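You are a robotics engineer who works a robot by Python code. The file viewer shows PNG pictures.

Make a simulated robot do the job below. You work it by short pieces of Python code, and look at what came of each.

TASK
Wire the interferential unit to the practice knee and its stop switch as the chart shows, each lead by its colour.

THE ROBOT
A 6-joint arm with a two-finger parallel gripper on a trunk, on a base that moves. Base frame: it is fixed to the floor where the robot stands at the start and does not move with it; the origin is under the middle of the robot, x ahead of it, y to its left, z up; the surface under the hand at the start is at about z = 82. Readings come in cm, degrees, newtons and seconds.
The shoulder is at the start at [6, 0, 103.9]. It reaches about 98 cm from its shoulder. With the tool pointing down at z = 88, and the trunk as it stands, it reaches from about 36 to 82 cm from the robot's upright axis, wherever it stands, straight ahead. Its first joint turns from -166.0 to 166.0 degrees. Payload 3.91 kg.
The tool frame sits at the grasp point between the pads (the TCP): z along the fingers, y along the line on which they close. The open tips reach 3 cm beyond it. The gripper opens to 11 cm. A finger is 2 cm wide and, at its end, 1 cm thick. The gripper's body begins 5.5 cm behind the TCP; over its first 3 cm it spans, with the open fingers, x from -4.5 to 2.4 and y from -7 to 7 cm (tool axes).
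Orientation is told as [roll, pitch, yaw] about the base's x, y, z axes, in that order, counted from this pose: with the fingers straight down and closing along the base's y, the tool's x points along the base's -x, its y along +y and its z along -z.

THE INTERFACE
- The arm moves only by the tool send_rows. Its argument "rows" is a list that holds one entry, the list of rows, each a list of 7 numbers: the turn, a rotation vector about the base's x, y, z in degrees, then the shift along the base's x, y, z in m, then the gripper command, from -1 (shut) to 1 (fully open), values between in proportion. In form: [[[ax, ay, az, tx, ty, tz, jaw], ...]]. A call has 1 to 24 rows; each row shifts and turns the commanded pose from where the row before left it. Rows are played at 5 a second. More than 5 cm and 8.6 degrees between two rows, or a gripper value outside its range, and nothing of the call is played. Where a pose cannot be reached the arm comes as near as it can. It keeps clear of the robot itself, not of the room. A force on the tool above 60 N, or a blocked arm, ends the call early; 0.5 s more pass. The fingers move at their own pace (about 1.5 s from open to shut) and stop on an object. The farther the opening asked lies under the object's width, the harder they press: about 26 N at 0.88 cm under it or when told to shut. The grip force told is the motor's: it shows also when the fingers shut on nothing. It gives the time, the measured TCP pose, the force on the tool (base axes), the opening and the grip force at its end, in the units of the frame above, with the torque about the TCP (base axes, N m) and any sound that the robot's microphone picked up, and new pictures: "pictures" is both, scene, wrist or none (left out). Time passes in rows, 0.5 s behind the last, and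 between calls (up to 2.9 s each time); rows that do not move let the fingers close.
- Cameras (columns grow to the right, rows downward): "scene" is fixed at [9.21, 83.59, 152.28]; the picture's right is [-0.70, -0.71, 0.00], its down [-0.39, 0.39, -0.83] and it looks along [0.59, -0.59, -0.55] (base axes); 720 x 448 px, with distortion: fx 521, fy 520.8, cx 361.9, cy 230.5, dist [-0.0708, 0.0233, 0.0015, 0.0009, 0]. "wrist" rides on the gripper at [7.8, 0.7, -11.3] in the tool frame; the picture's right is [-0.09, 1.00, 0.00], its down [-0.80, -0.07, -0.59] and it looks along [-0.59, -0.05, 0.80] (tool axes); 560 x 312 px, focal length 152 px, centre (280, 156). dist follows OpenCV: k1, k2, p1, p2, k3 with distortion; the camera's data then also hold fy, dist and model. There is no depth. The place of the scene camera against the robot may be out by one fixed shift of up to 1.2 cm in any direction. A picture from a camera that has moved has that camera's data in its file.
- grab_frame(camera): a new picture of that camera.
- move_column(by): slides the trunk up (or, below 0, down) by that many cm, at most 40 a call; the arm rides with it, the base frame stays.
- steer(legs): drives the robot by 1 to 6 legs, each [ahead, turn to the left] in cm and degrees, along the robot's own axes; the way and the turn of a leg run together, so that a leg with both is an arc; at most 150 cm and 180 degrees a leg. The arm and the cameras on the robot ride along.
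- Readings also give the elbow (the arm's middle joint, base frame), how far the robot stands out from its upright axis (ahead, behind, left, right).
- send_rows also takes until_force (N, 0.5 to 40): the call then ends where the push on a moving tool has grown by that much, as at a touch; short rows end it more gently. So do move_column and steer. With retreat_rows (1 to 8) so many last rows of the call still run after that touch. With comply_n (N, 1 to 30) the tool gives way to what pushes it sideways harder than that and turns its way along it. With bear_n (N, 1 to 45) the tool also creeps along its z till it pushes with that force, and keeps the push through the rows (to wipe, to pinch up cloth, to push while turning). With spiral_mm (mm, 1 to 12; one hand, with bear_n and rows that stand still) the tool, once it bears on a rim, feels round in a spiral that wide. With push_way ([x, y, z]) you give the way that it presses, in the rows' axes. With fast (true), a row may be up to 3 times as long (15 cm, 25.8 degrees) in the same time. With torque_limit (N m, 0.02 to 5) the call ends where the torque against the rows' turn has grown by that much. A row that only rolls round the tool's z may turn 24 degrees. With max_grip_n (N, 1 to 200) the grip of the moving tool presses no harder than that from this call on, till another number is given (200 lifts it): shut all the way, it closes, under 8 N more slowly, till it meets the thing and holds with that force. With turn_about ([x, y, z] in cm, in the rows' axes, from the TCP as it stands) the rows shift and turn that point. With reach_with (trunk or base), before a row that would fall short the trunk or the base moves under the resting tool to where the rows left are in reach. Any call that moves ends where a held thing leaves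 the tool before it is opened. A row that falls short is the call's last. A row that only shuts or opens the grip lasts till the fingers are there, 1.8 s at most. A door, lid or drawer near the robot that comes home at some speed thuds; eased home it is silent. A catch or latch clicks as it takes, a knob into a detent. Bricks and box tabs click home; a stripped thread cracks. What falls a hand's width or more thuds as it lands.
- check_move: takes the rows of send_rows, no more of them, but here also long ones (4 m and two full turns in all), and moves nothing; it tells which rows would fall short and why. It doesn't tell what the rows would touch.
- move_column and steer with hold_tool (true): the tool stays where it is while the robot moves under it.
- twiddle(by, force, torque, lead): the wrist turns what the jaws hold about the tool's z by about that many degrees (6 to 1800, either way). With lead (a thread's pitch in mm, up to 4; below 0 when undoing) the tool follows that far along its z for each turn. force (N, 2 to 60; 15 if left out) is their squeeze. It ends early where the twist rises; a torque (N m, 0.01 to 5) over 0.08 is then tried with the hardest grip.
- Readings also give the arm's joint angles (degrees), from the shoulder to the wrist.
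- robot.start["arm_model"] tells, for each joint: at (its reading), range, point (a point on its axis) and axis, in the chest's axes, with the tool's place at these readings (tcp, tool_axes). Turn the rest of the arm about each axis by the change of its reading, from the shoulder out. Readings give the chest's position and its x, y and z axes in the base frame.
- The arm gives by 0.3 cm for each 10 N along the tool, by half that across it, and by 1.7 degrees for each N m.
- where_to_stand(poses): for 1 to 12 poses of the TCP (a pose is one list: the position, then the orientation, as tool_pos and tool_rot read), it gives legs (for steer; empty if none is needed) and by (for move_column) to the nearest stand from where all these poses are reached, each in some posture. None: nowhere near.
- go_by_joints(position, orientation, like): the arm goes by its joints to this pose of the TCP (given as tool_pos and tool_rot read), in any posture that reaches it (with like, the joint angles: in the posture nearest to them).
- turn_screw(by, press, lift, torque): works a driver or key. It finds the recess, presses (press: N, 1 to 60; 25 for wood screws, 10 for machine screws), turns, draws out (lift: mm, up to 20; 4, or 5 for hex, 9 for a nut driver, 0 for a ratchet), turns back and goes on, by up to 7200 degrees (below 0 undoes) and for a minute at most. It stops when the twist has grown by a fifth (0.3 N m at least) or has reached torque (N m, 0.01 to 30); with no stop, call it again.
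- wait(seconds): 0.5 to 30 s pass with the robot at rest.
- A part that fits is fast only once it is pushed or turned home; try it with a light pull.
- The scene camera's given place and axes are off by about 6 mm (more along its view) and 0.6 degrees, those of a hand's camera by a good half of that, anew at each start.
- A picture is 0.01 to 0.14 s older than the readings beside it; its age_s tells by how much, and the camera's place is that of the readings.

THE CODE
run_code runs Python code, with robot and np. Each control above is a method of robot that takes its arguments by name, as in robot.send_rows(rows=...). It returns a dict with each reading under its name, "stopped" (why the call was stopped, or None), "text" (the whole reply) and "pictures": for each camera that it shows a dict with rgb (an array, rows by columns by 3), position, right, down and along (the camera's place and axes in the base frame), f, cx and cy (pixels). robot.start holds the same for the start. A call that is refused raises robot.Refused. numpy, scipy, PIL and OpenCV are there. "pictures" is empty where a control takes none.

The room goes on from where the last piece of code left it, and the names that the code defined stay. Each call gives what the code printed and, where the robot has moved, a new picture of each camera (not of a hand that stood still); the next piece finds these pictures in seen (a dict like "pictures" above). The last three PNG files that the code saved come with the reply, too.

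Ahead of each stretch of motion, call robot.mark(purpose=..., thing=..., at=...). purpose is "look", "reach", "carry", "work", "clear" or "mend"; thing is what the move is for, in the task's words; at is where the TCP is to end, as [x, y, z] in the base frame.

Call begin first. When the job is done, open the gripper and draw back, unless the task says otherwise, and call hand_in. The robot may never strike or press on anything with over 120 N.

Request:
begin()

```text
The code runs in /workdir/runs/start0.
clock: 0.0
tool_pos: [42.35, -6.43, 121.85]
tool_rot: [0.0, 0.0, 0.1]
contact_force: [-0.3, 0.3, 0.8]
moment: [0.01, -0.02, -0.04]
opening: 10.99
grip_force: 0.0
joint angles: [10.0, -5.6, 0.0, 103.9, 0.0, 81.7, -9.9]
elbow: [5.83, -0.06, 144.13]
trunk travel left (down, up): [-46.4, 14.6]
robot x, y, heading: [-0.35, 0.32, 0.2]
stands out: [47.0, 26.0, 26.3, 26.3]
chest position: [-0.14, -0.05, 103.73]
chest axes: [[1.0, 0.0, 0.0], [0.0, 1.0, 0.0], [0.0, 0.0, 1.0]]
at 0 s; pictures: scene, wrist
```

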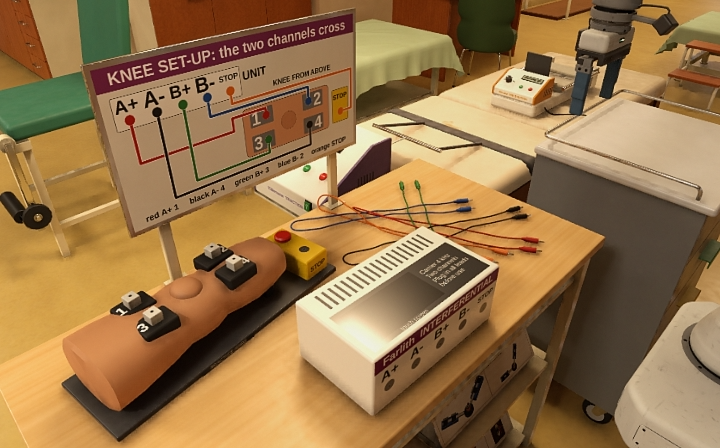

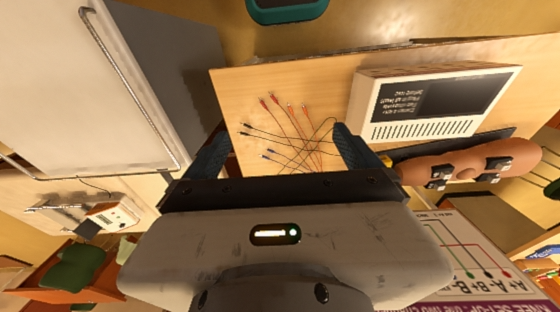

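```python
import cv2, json
from PIL import Image
S=robot.start
print(S.keys())
for k,v in S['pictures'].items():
    print(k,{a:b for a,b in v.items() if a!='rgb'}, v['rgb'].shape)
print(S['arm_model'])
def crop(p,box,s,name):
    rgb=p['rgb'] if isinstance(p,dict) else p
    im=Image.fromarray(rgb).crop(box); im=im.resize((im.width*s,im.height*s),Image.LANCZOS); im.save(name)
sc=S['pictures']['scene']
crop(sc,(80,0,370,240),4,'a.png')
crop(sc,(300,160,570,290),5,'b.png')
crop(sc,(90,210,350,360),5,'c.png')
```

```text
dict_keys(['stopped', 'text', 'clock', 'tool_pos', 'tool_rot', 'contact_force', 'moment', 'opening', 'grip_force', 'joint angles', 'elbow', 'trunk travel left (down, up)', 'robot x, y, heading', 'stands out', 'chest position', 'chest axes', 'pictures', 'arm_model'])
scene {'position': array([  9.21,  83.59, 152.28]), 'right': array([-0.7014, -0.7128,  0.    ]), 'down': array([-0.3927,  0.3865, -0.8345]), 'along': array([ 0.5948, -0.5853, -0.551 ]), 'f': 521.0, 'cx': 361.9, 'cy': 230.5, 'fy': 520.8, 'dist': array([-0.0708,  0.0233,  0.0015,  0.0009,  0.    ]), 'model': 'radial', 'age_s': 0.025} (448, 720, 3)
wrist {'position': array([ 34.6 ,  -5.54, 133.19]), 'right': array([ 8.800e-02,  9.961e-01, -9.000e-04]), 'down': array([ 0.8009, -0.0703,  0.5947]), 'along': array([ 0.5923, -0.053 , -0.804 ]), 'f': 152.3, 'cx': 280.0, 'cy': 156.0, 'age_s': 0.042} (312, 560, 3)
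{'at': [9.95, -5.6, 0.0, 103.94, -0.01, 81.66, -9.93], 'range': [[-164.0, 164.0], [-84.0, 118.0], [0.0, 0.0], [2.0, 147.0], [-164.0, 164.0], [-115.0, 115.0], [-172.0, 172.0]], 'point': [[6.0, 0.0, -15.98], [6.0, 0.0, 0.02], [4.84, 0.2, 11.96], [5.85, 0.02, 40.19], [17.93, -2.1, 42.22], [42.45, -6.4, 38.57], [42.45, -6.4, 31.57]], 'axis': [[0.0, 0.0, -1.0], [0.1728, 0.985, 0.0], [0.0, 0.0, 0.0], [0.1728, 0.985, 0.0], [0.9745, -0.171, -0.145], [0.1728, 0.985, -0.0002], [0.0, -0.0002, -1.0]], 'slides': [False, False, False, False, False, False, False], 'tcp': [42.45, -6.4, 18.07], 'tool_axes': [[-1.0, 0.0004, 0.0], [0.0004, 1.0, -0.0002], [0.0, -0.0002, -1.0]]}
at 0 s; pictures: a.png, b.png, c.png
```

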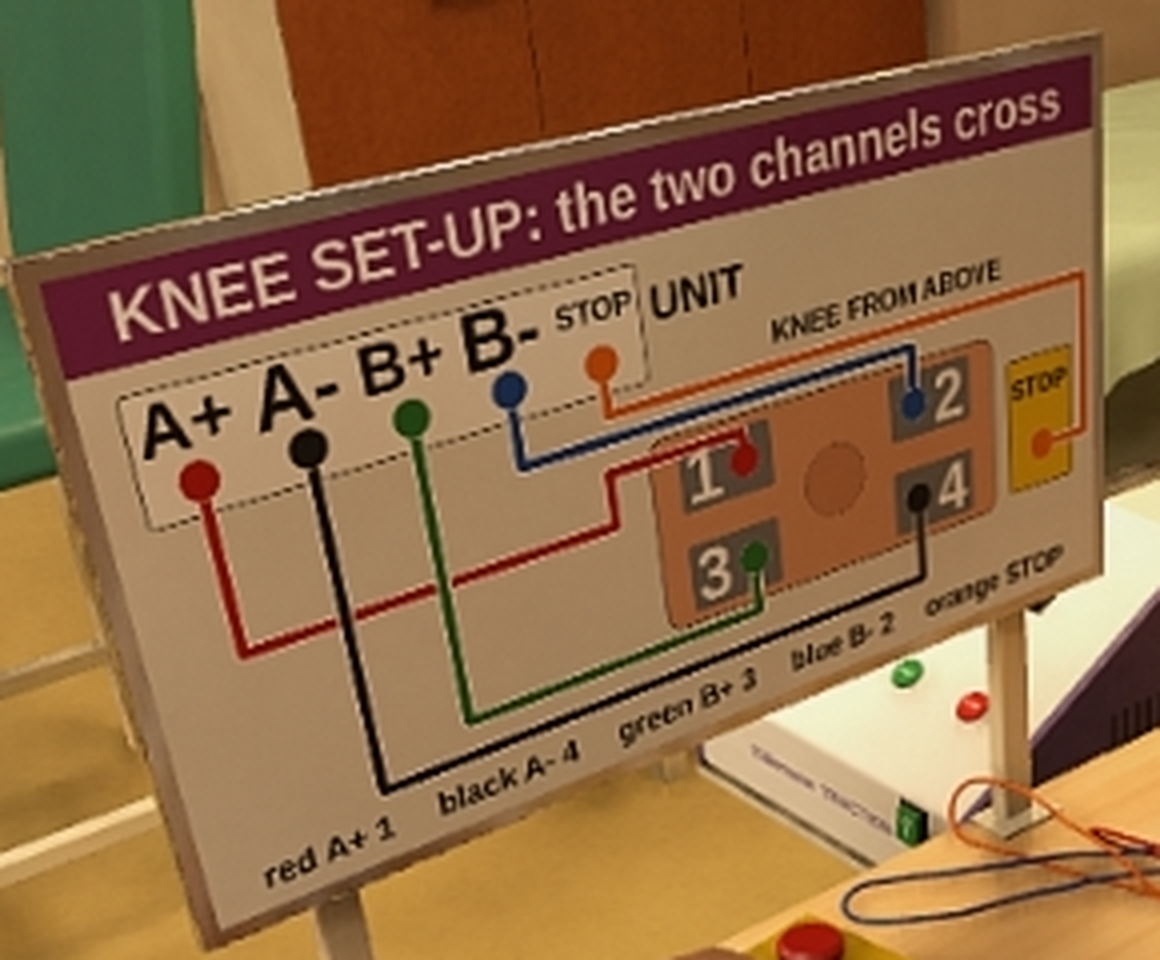

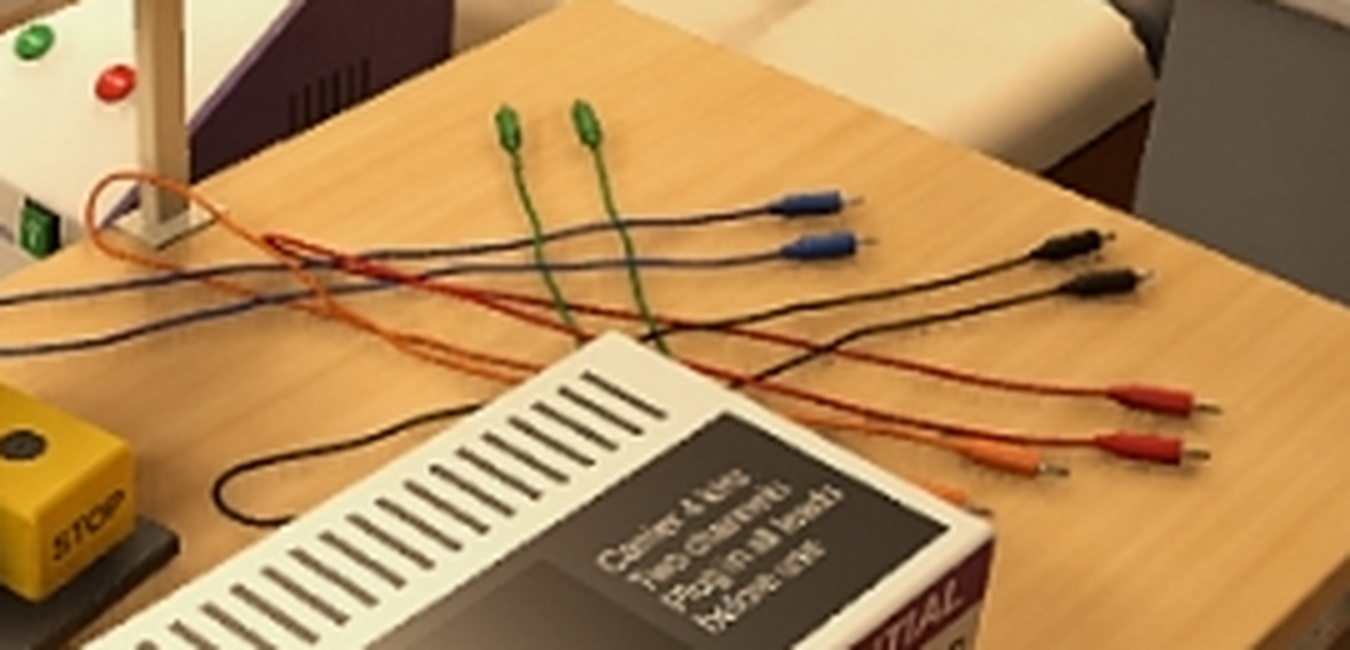

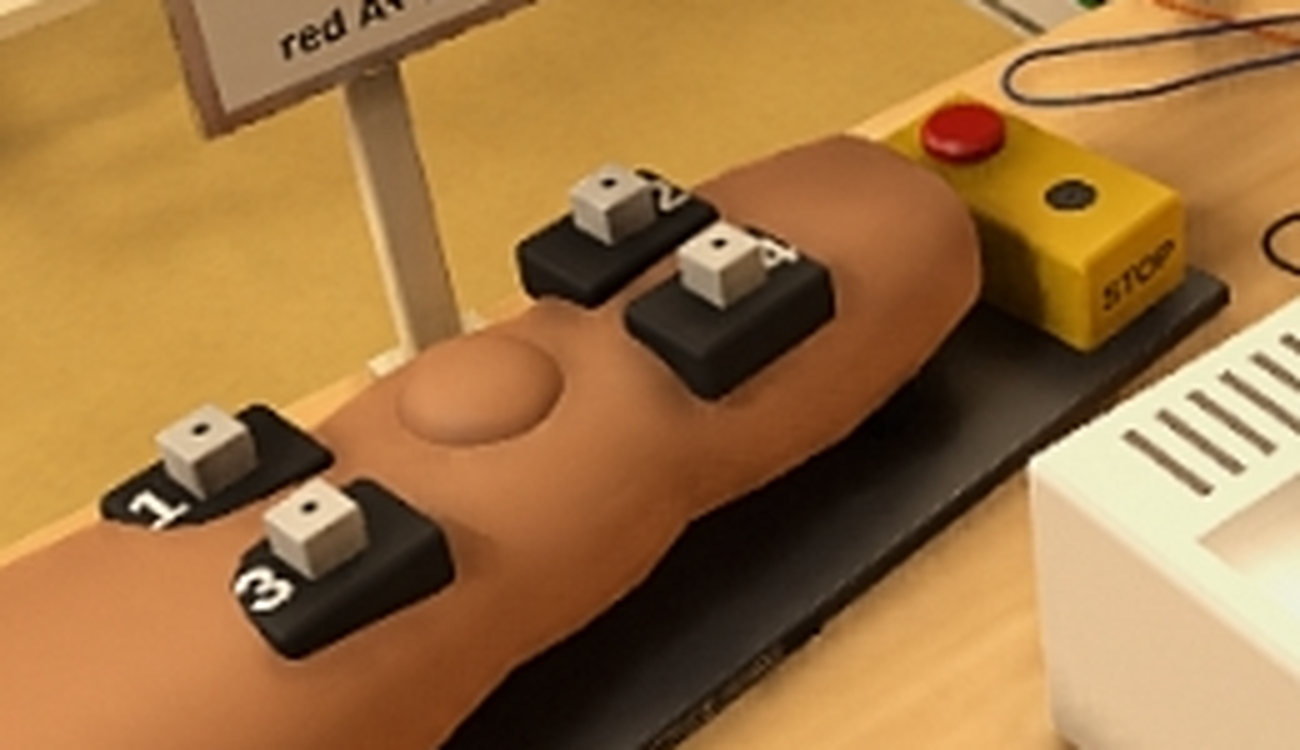

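```python
def avg(cam,n=8):
    ps=[robot.grab_frame(camera=cam)['pictures'][cam] for i in range(n)]
    p=dict(ps[-1]); p['rgb']=np.mean([q['rgb'].astype(float) for q in ps],0).round().astype(np.uint8); return p
sc0=avg('scene'); w0=avg('wrist')
def ray(p,u,v):
    K=np.array([[p['f'],0,p['cx']],[0,p.get('fy',p['f']),p['cy']],[0,0,1.]])
    d=p.get('dist',np.zeros(5))
    xy=cv2.undistortPoints(np.array([[[u,v]]],float),K,np.array(d,float))[0,0]
    r=xy[0]*np.array(p['right'])+xy[1]*np.array(p['down'])+np.array(p['along'])
    return np.array(p['position'],float),r/np.linalg.norm(r)
def onz(p,u,v,z):
    o,r=ray(p,u,v); return o+r*(z-o[2])/r[2]
def proj(p,X):
    X=np.atleast_2d(np.array(X,float))-p['position']
    c=np.stack([X@p['right'],X@p['down'],X@p['along']],1)
    K=np.array([[p['f'],0,p['cx']],[0,p.get('fy',p['f']),p['cy']],[0,0,1.]])
    uv=cv2.projectPoints(c,np.zeros(3),np.zeros(3),K,np.array(p.get('dist',np.zeros(5)),float))[0][:,0]
    return uv if len(uv)>1 else uv[0]
def tri(obs):
    A=np.zeros((3,3));b=np.zeros(3)
    rs=[ray(*o) for o in obs]
    for o,r in rs:
        M=np.eye(3)-np.outer(r,r);A+=M;b+=M@o
    X=np.linalg.solve(A,b)
    return X,[np.linalg.norm(np.cross(X-o,r)) for o,r in rs]
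np.set_printoptions(precision=2,suppress=True)
crop(sc0,(280,210,520,430),5,'a.png')
crop(w0,(200,50,400,190),7,'b.png')
crop(w0,(340,40,560,220),6,'c.png')
print(robot.grab_frame(camera='scene')['text'])
```

```text
taken
at 0 s; pictures: a.png, b.png, c.png
```

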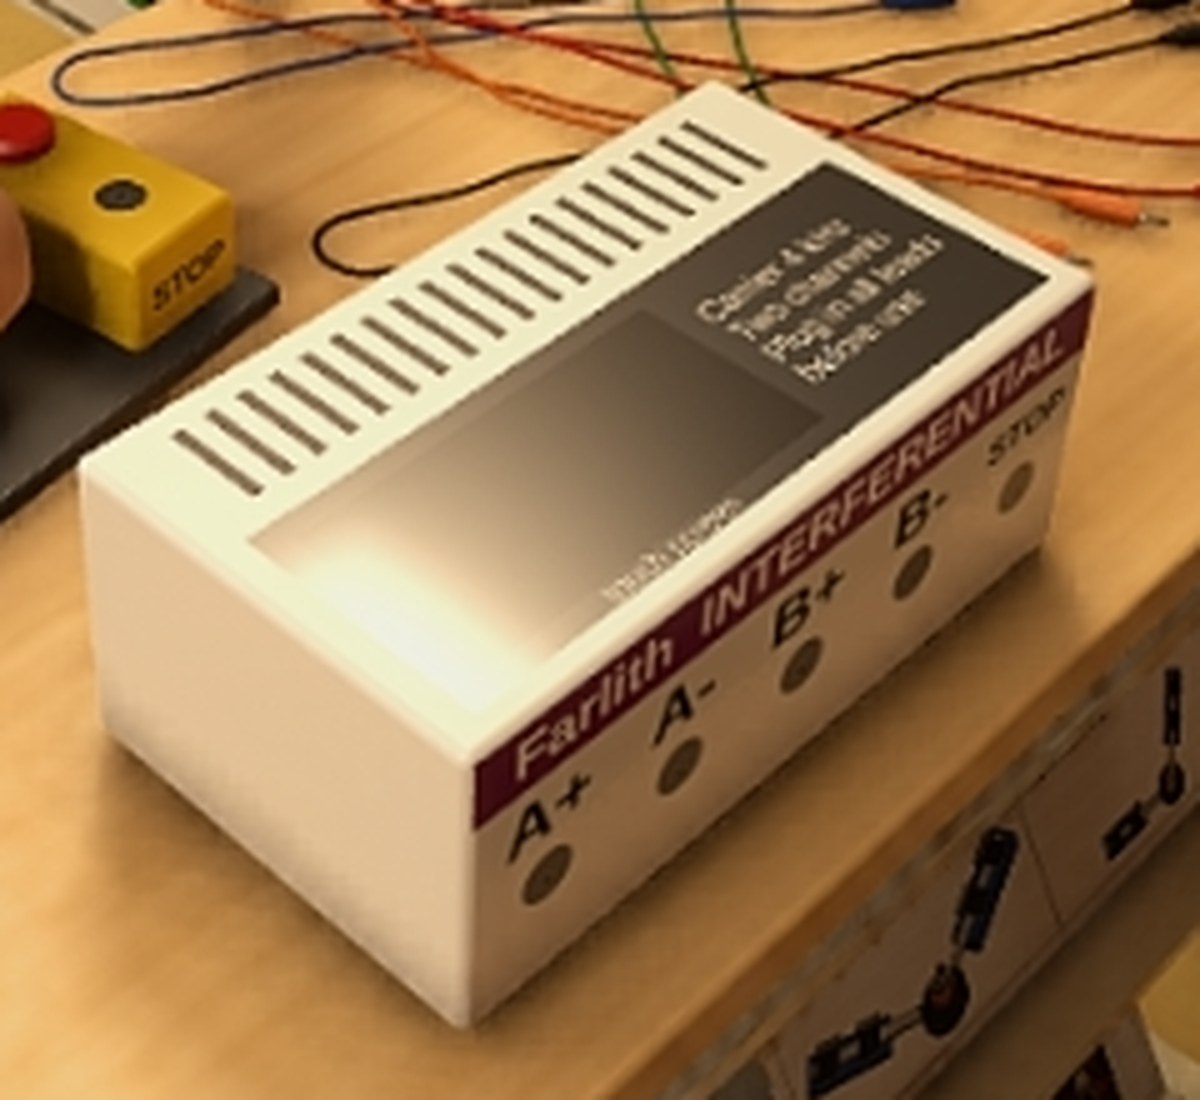

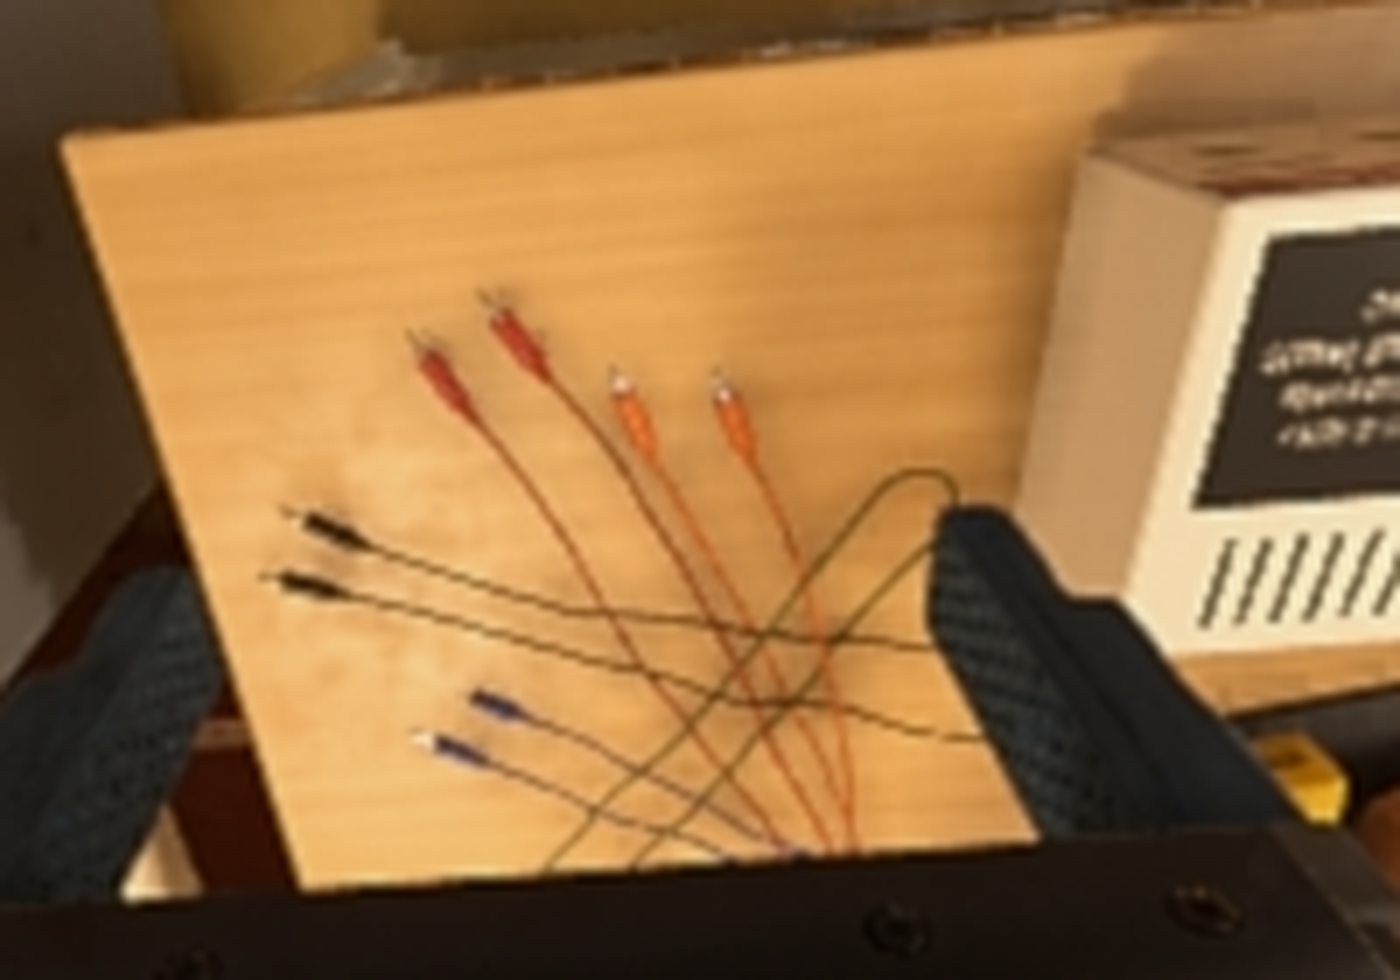

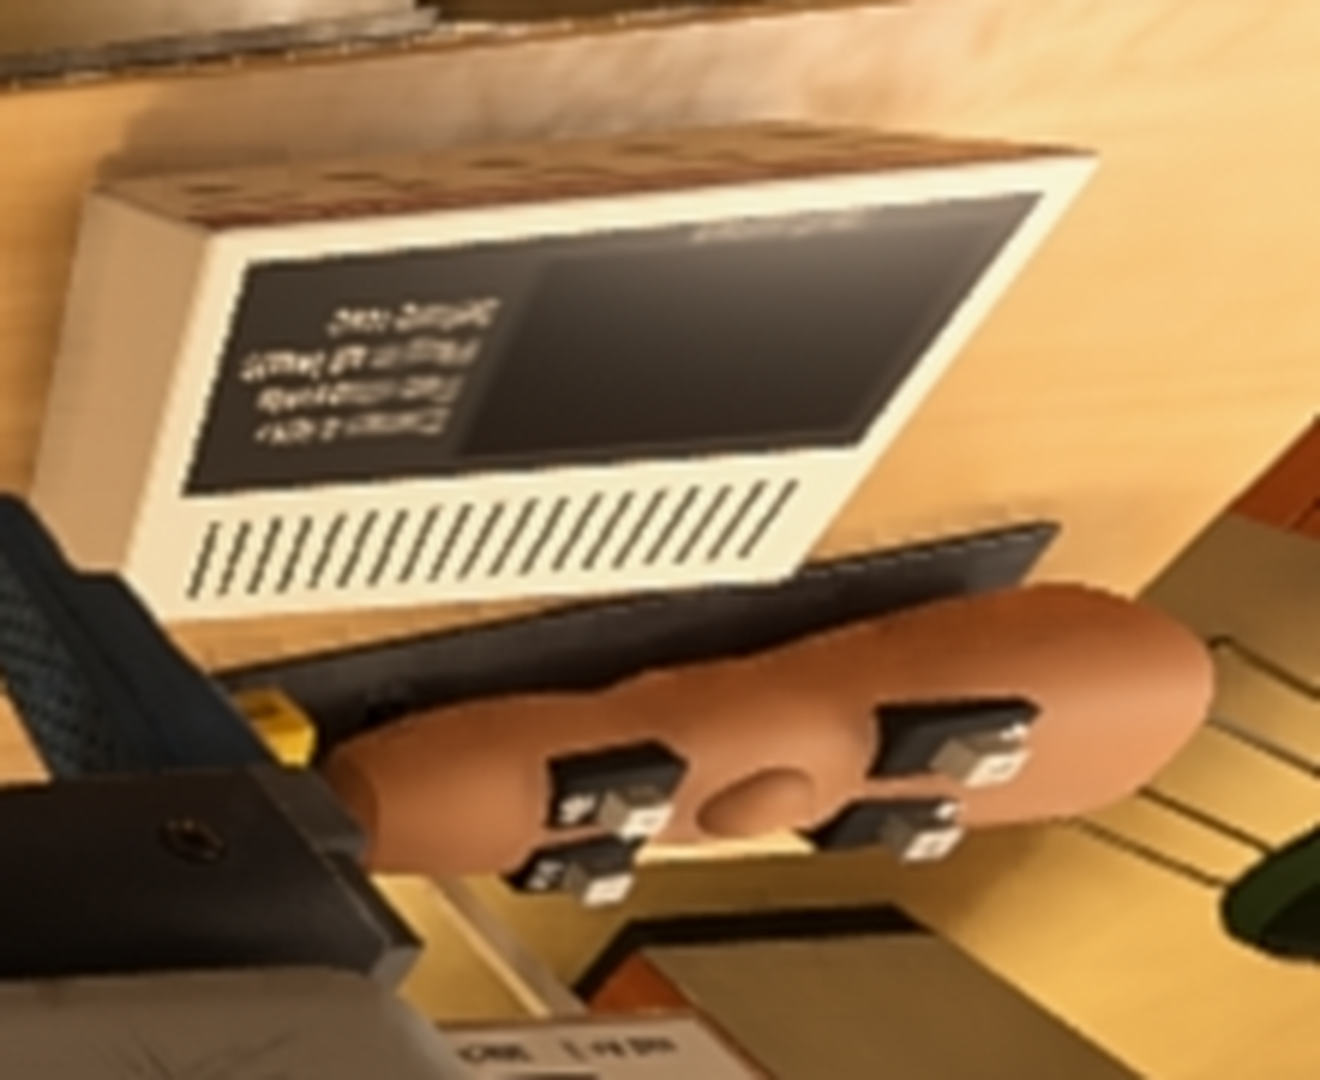

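```python
def A(x,y): return (sc0,280+x/5,210+y/5)
def B(x,y): return (w0,200+x/7,50+y/7)
def C(x,y): return (w0,340+x/6,40+y/6)
def B0(x,y): return (sc0,300+x/5,160+y/5)
def C0(x,y): return (sc0,90+x/5,210+y/5)
pts={'unit top FL':[A(472,757),C(1098,155)],'unit top FR':[A(1097,275),C(218,232)],'unit top BL':[A(80,462),C(792,578)],'unit bot FL':[A(465,1030),C(790,120)],'unit bot FR':[A(1045,545),C(95,190)],
'table corner':[(sc0,605,237),B(62,138)],
'e3':[C0(311,507),C(998,768)],'e1':[C0(201,430),C(932,843)],'e4':[C0(718,244),C(647,822)],'e2':[C0(610,183),C(607,888)],
'red1':[B0(1160,401),B(440,378)],'red2':[B0(1150,449),B(516,338)],'or1':[B0(1005,458),B(632,416)],'bk1':[B0(1075,243),B(308,583)],'bk2':[B0(1108,283),B(330,529)],'bl1':[B0(815,204),B(457,750)],'bl2':[B0(828,245),B(495,703)]}
for k,o in pts.items(): print(k,*tri(o))
for k,o in {'g1':B0(508,130),'g2':B0(586,125),'or2':B0(945,495)}.items(): print(k,onz(*o,82.5))
for k,o in {'post1':B0(165,225),'post2':C0(435,350),'boardFR':C0(1228,300),'backcorner':B0(600,0),'blue loop':C0(1005,85),'black loop':B0(216,495),'red loop':B0(268,240),'orange loop':B0(110,190)}.items(): print(k,onz(*o,82))
crop(sc0,(340,170,560,270),6,'a.png')
crop(sc0,(440,190,550,265),12,'b.png')
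crop(sc0,(550,0,660,130),7,'c.png')
```

```text
unit top FL [43.8  46.18 95.73] [np.float64(0.8481987854051154), np.float64(0.8481987854051349)]
unit top FR [43.41 15.04 96.62] [np.float64(0.8365569354360815), np.float64(0.836556935436071)]
unit top BL [61.09 46.59 95.95] [np.float64(0.9697540288477458), np.float64(0.9697540288477599)]
unit bot FL [43.55 46.6  84.18] [np.float64(0.740091160229504), np.float64(0.7400911602295007)]
unit bot FR [43.5  15.48 84.21] [np.float64(0.5923431399261739), np.float64(0.5923431399261735)]
table corner [ 39.21 -25.21  85.87] [np.float64(0.596420351454519), np.float64(0.5964203514545118)]
e3 [74.21 64.76 96.62] [np.float64(1.1870208007917902), np.float64(1.1870208007917922)]
e1 [80.17 65.72 96.58] [np.float64(1.249932812600805), np.float64(1.2499328126008071)]
e4 [76.76 48.05 96.75] [np.float64(1.2446009398732778), np.float64(1.2446009398732976)]
e2 [82.53 48.93 96.76] [np.float64(1.3670786745739525), np.float64(1.3670786745739492)]
red1 [ 50.22 -12.03  85.51] [np.float64(0.9739757158689031), np.float64(0.9739757158688984)]
red2 [48.73 -8.48 85.44] [np.float64(0.8880976942935891), np.float64(0.8880976942935794)]
or1 [52.91 -3.56 85.1 ] [np.float64(1.0390504249957293), np.float64(1.0390504249957613)]
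bk1 [ 59.67 -20.1   86.16] [np.float64(1.1403817722270297), np.float64(1.1403817722270406)]
bk2 [ 56.86 -18.42  85.95] [np.float64(1.0220186370661508), np.float64(1.0220186370661513)]
bl1 [ 71.26 -14.42  85.57] [np.float64(1.2440976774979495), np.float64(1.2440976774979502)]
bl2 [ 68.46 -11.87  85.4 ] [np.float64(1.3329899368936513), np.float64(1.3329899368936822)]
g1 [ 92.86 -14.29  82.5 ]
g2 [ 90.18 -17.86  82.5 ]
or2 [56.16 -2.78 82.5 ]
post1 [99.17  5.79 82.  ]
post2 [99.29 50.98 82.  ]
boardFR [77.9 24.1 82. ]
backcorner [100.68 -31.6   82.  ]
blue loop [98.52 20.35 82.  ]
black loop [79.7  20.16 82.  ]
red loop [94.23  2.98 82.  ]
orange loop [104.04   5.43  82.  ]
at 0 s; pictures: a.png, b.png, c.png
```

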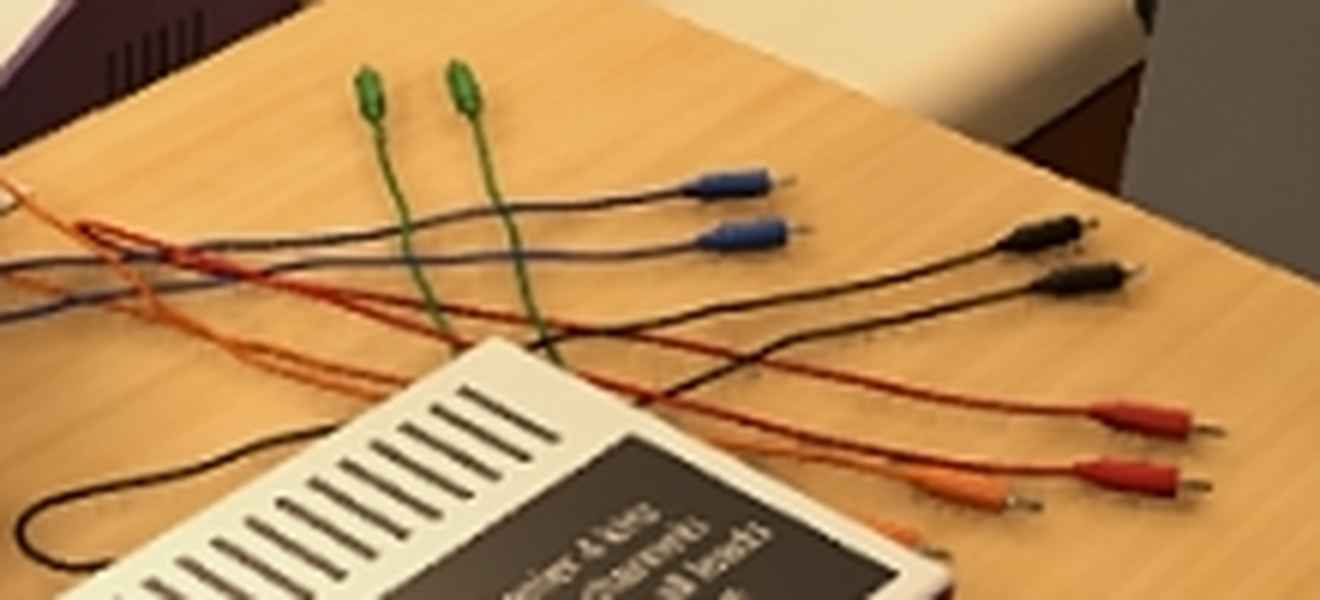

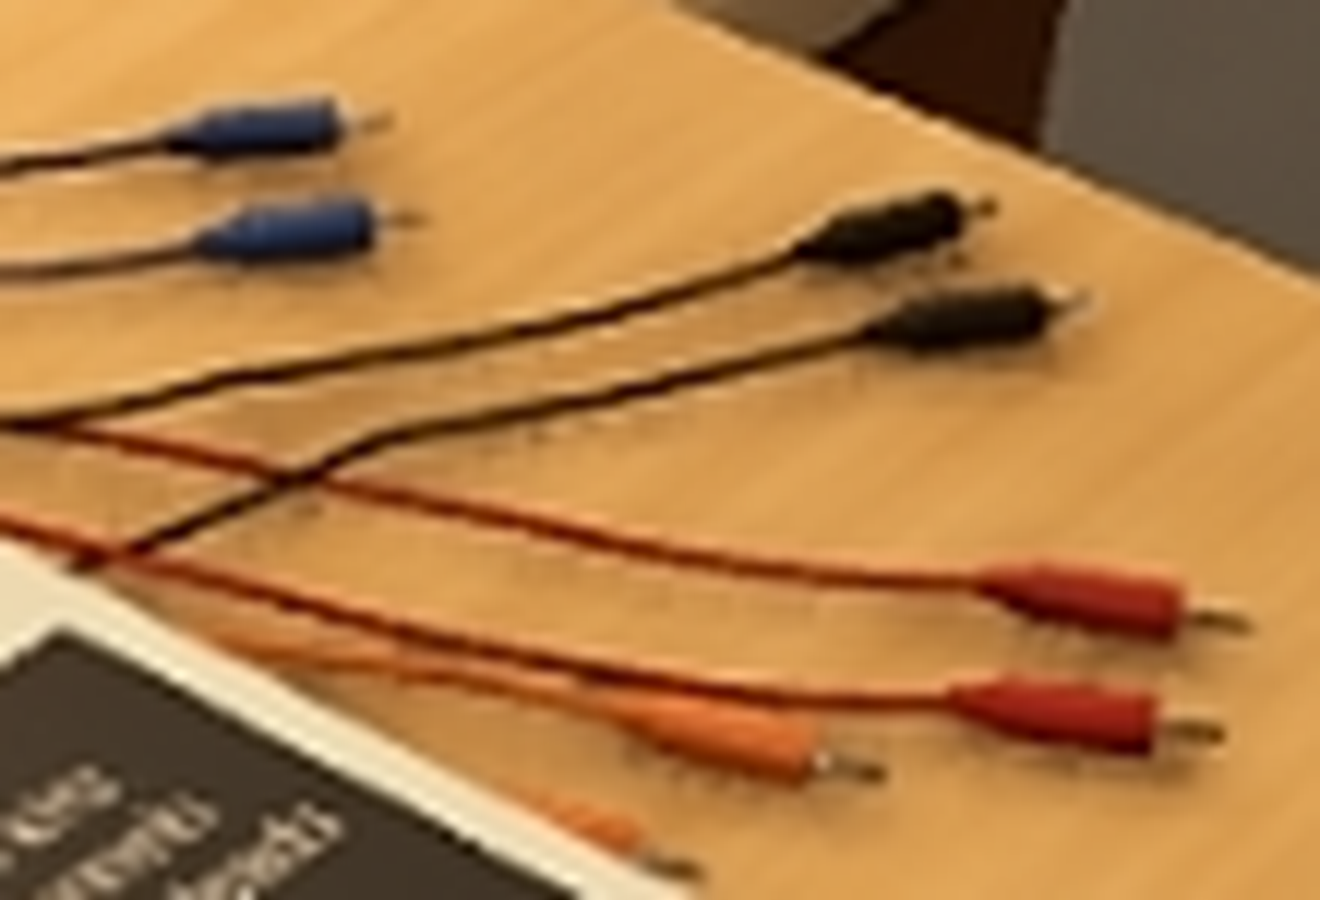

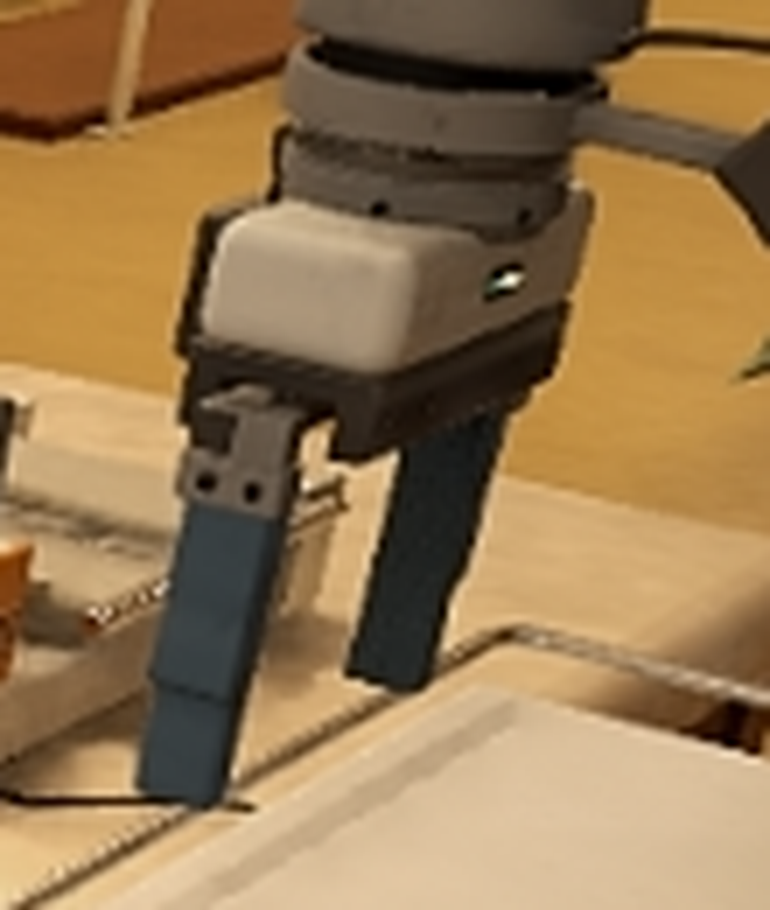

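```python
crop(sc0,(480,200,720,448),5,'a.png')
crop(w0,(0,0,560,200),3,'b.png')
crop(sc0,(310,180,450,245),10,'c.png')
for z in (0,20,30,40,50): print(z,[onz(sc0,u,v,z)[:2] for u,v in [(625,385),(640,410),(680,305),(700,302),(720,440),(597,425)]])
print(proj(sc0,[[42.35,-0.43,118.85],[42.35,-12.43,118.85]]), (550+180/7,800/7),(550+390/7,683/7))
print(tri([(sc0,535,148),(w0,192,160)]),tri([(sc0,716,216),(w0,104,2)]))
```

```text
0 [array([ 30.96, -74.84]), array([ 22.4 , -67.52]), array([  31.66, -136.97]), array([  25.76, -145.67]), array([ -2.24, -74.43]), array([ 30.68, -50.74])]
20 [array([ 28.1 , -54.03]), array([ 20.67, -47.67]), array([  28.71, -108.  ]), array([  23.59, -115.56]), array([ -0.73, -53.68]), array([ 27.86, -33.1 ])]
30 [array([ 26.67, -43.63]), array([ 19.8 , -37.75]), array([ 27.23, -93.52]), array([  22.5 , -100.51]), array([  0.02, -43.3 ]), array([ 26.45, -24.27])]
40 [array([ 25.24, -33.22]), array([ 18.94, -27.82]), array([ 25.76, -79.04]), array([ 21.41, -85.45]), array([  0.77, -32.92]), array([ 25.04, -15.45])]
50 [array([ 23.82, -22.82]), array([ 18.07, -17.9 ]), array([ 24.29, -64.55]), array([ 20.33, -70.4 ]), array([  1.52, -22.55]), array([23.63, -6.63])]
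[[577.59 127.22]
 [607.14 110.23]] (575.7142857142857, 114.28571428571429) (605.7142857142857, 97.57142857142857)
(array([ 64.46, -36.54,  94.91]), [np.float64(2.119942753953288), np.float64(2.119942753953265)]) (array([ 23.72, -39.8 ,  92.01]), [np.float64(1.597672574696728), np.float64(1.597672574696728)])
at 0 s; pictures: a.png, b.png, c.png
```

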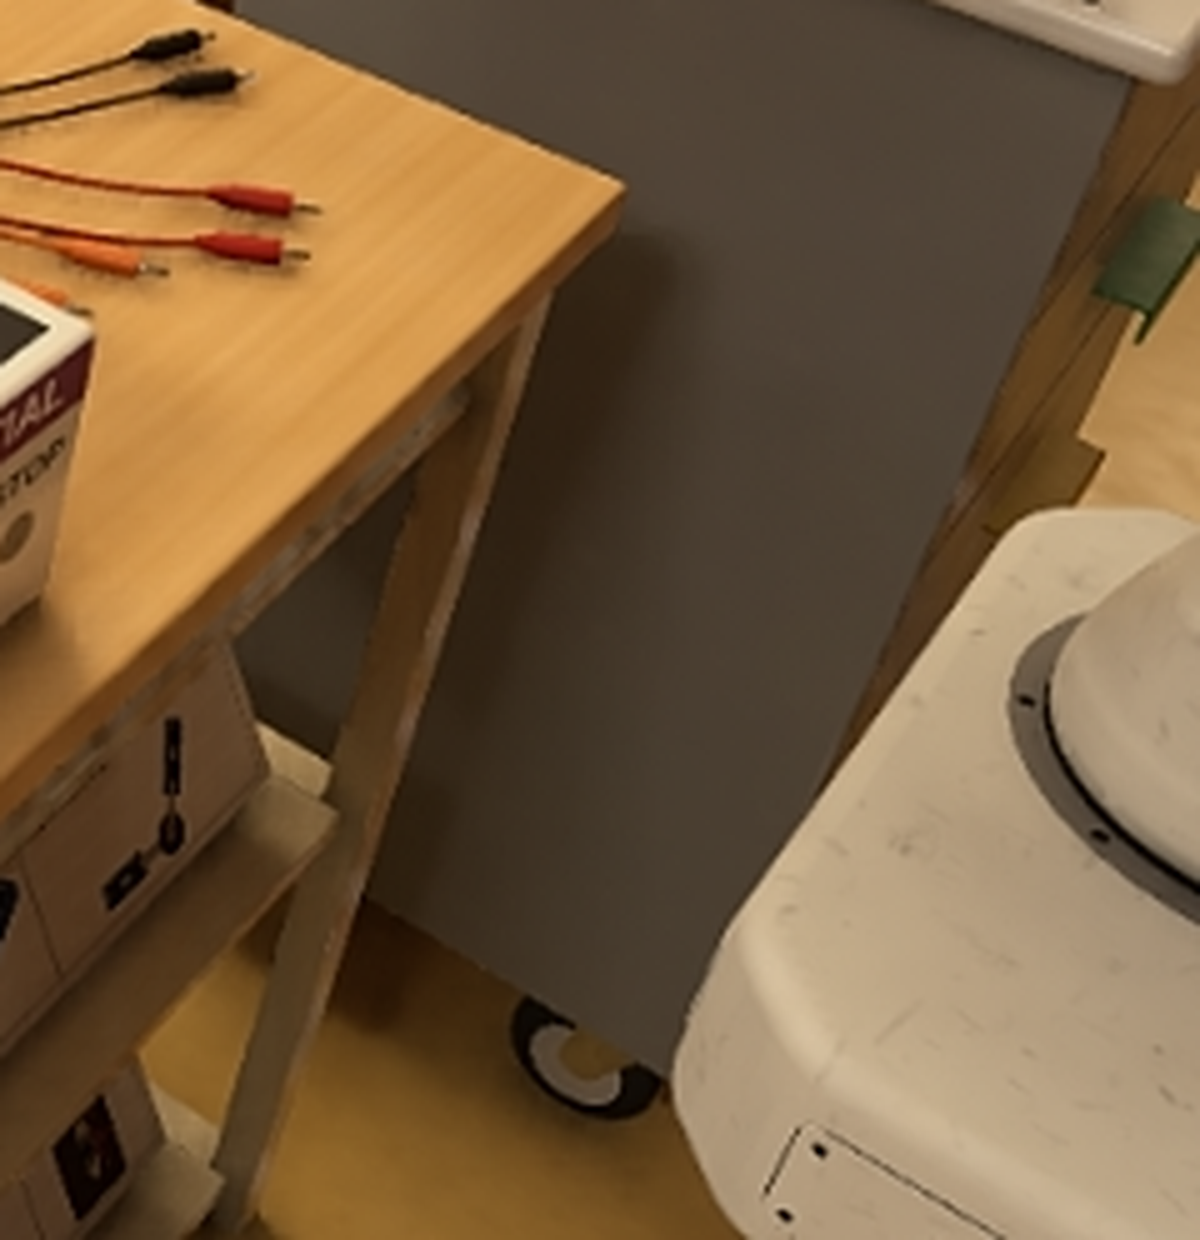

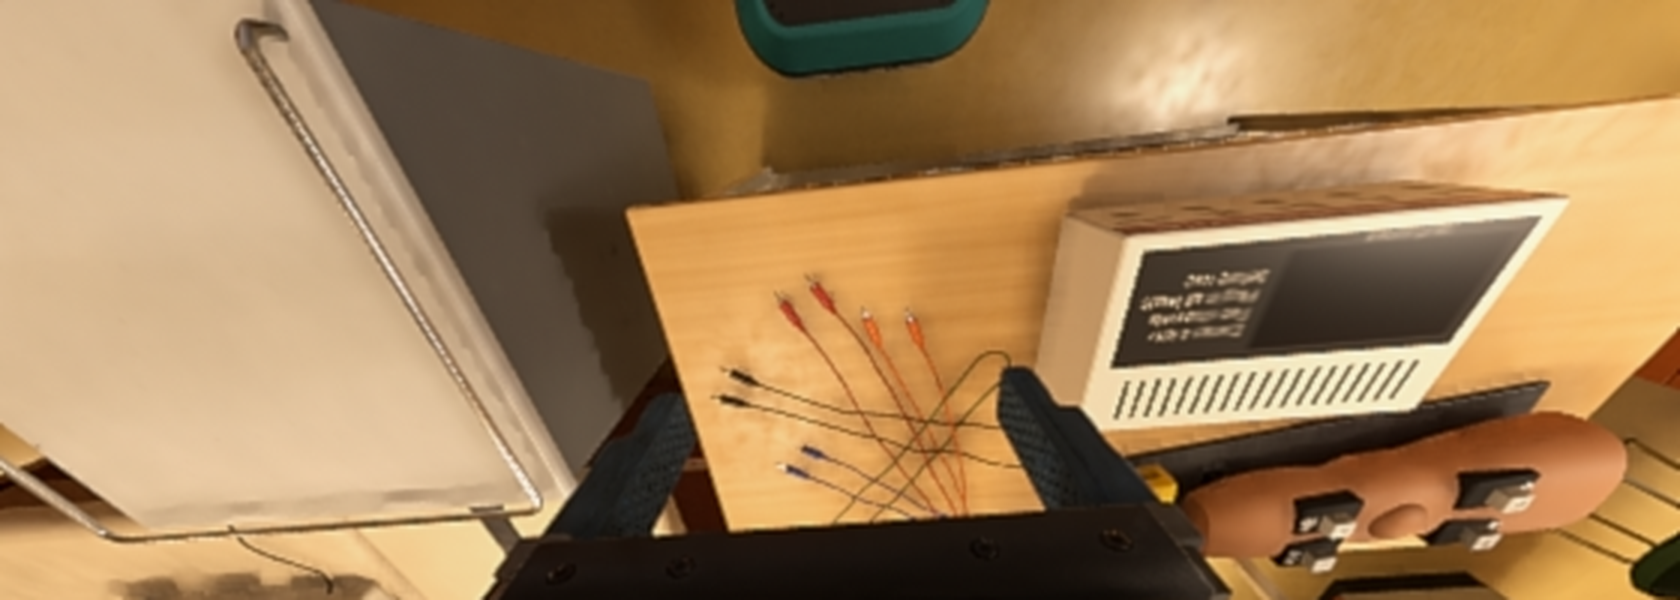

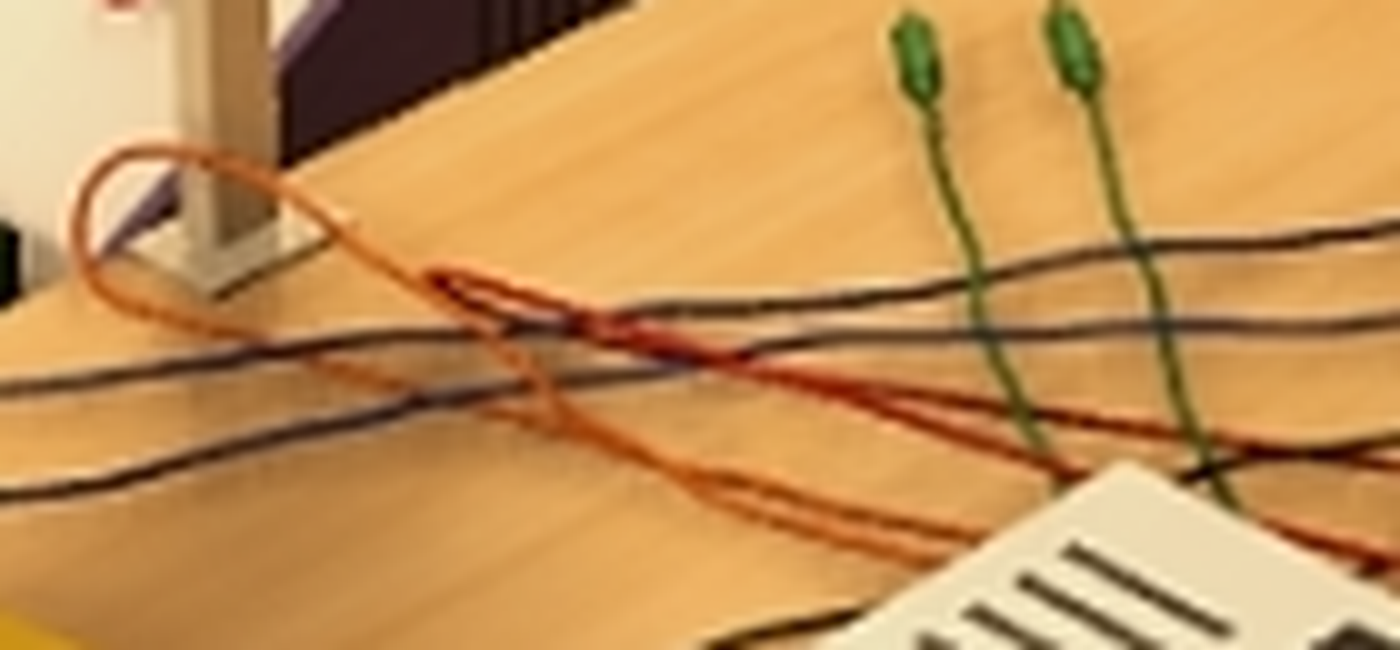

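```python
from scipy.spatial.transform import Rotation as Rot, Slerp
from scipy.optimize import least_squares
R0=np.diag([-1.,1,-1])
def Rof(rpy): return Rot.from_euler('xyz',rpy,degrees=True).as_matrix()@R0
def rpyof(R): return Rot.from_matrix(R@R0.T).as_euler('xyz',degrees=True)
P0=np.array(S['tool_pos']);RR=Rof(S['tool_rot'])
camT=dict(position=RR.T@(w0['position']-P0),right=RR.T@w0['right'],down=RR.T@w0['down'],along=RR.T@w0['along'],f=w0['f'],cx=280,cy=156)
print(camT)
def overlay(p,box,s,name,pts=(),lines=(),cam=None):
    cam=cam or p
    im=Image.fromarray(p['rgb']).crop(box); im=np.array(im.resize((im.width*s,im.height*s),Image.BICUBIC))
    f=lambda X:tuple(int(round(a)) for a in (proj(cam,X)-box[:2])*s)
    for X in pts: cv2.circle(im,f(X),3,(0,255,255),1)
    for L in lines:
        for a,b in zip(L[:-1],L[1:]): cv2.line(im,f(a),f(b),(0,255,255),1)
    Image.fromarray(im).save(name)
overlay(w0,(140,100,420,220),5,'a.png',lines=[[(1,s*5.5,-5),(1,s*5.5,3),(-1,s*5.5,3),(-1,s*5.5,-5)] for s in(1,-1)]+[[(1,s*5.5,3),(1,s*6.5,3),(1,s*6.5,0)] for s in (1,-1)],cam=camT)
for z in (10,20,25,30): print(z,[onz(w0,u/3,v/3,z)[:2] for u,v in [(737,5),(750,45),(775,70),(805,77),(930,64),(965,45),(988,8)]])
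print([onz(w0,u/3,v/3,82)[:2] for u,v in [(627,210),(1670,96),(728,528)]])
crop(w0,(230,0,350,40),10,'b.png')
```

```text
{'position': array([  7.75,   0.9 , -11.34]), 'right': array([-0.09,  1.  ,  0.  ]), 'down': array([-0.8 , -0.07, -0.59]), 'along': array([-0.59, -0.05,  0.8 ]), 'f': 152.3, 'cx': 280, 'cy': 156}
10 [array([ 13.65, -23.61]), array([ 19.45, -22.29]), array([ 23.62, -17.98]), array([ 25.23, -12.03]), array([25.47, 13.48]), array([23.22, 20.34]), array([18.31, 24.35])]
20 [array([ 15.35, -22.14]), array([ 20.68, -20.93]), array([ 24.51, -16.97]), array([ 25.99, -11.5 ]), array([26.21, 11.94]), array([24.15, 18.24]), array([19.63, 21.92])]
25 [array([ 16.2 , -21.41]), array([ 21.3 , -20.25]), array([ 24.95, -16.46]), array([ 26.37, -11.24]), array([26.58, 11.17]), array([24.61, 17.19]), array([20.29, 20.71])]
30 [array([ 17.06, -20.68]), array([ 21.91, -19.57]), array([ 25.4 , -15.96]), array([ 26.75, -10.97]), array([26.95, 10.39]), array([25.07, 16.14]), array([20.95, 19.5 ])]
[array([ 39.05, -27.  ]), array([38.57, 66.44]), array([ 82.28, -27.15])]
at 0 s; pictures: a.png, b.png
```

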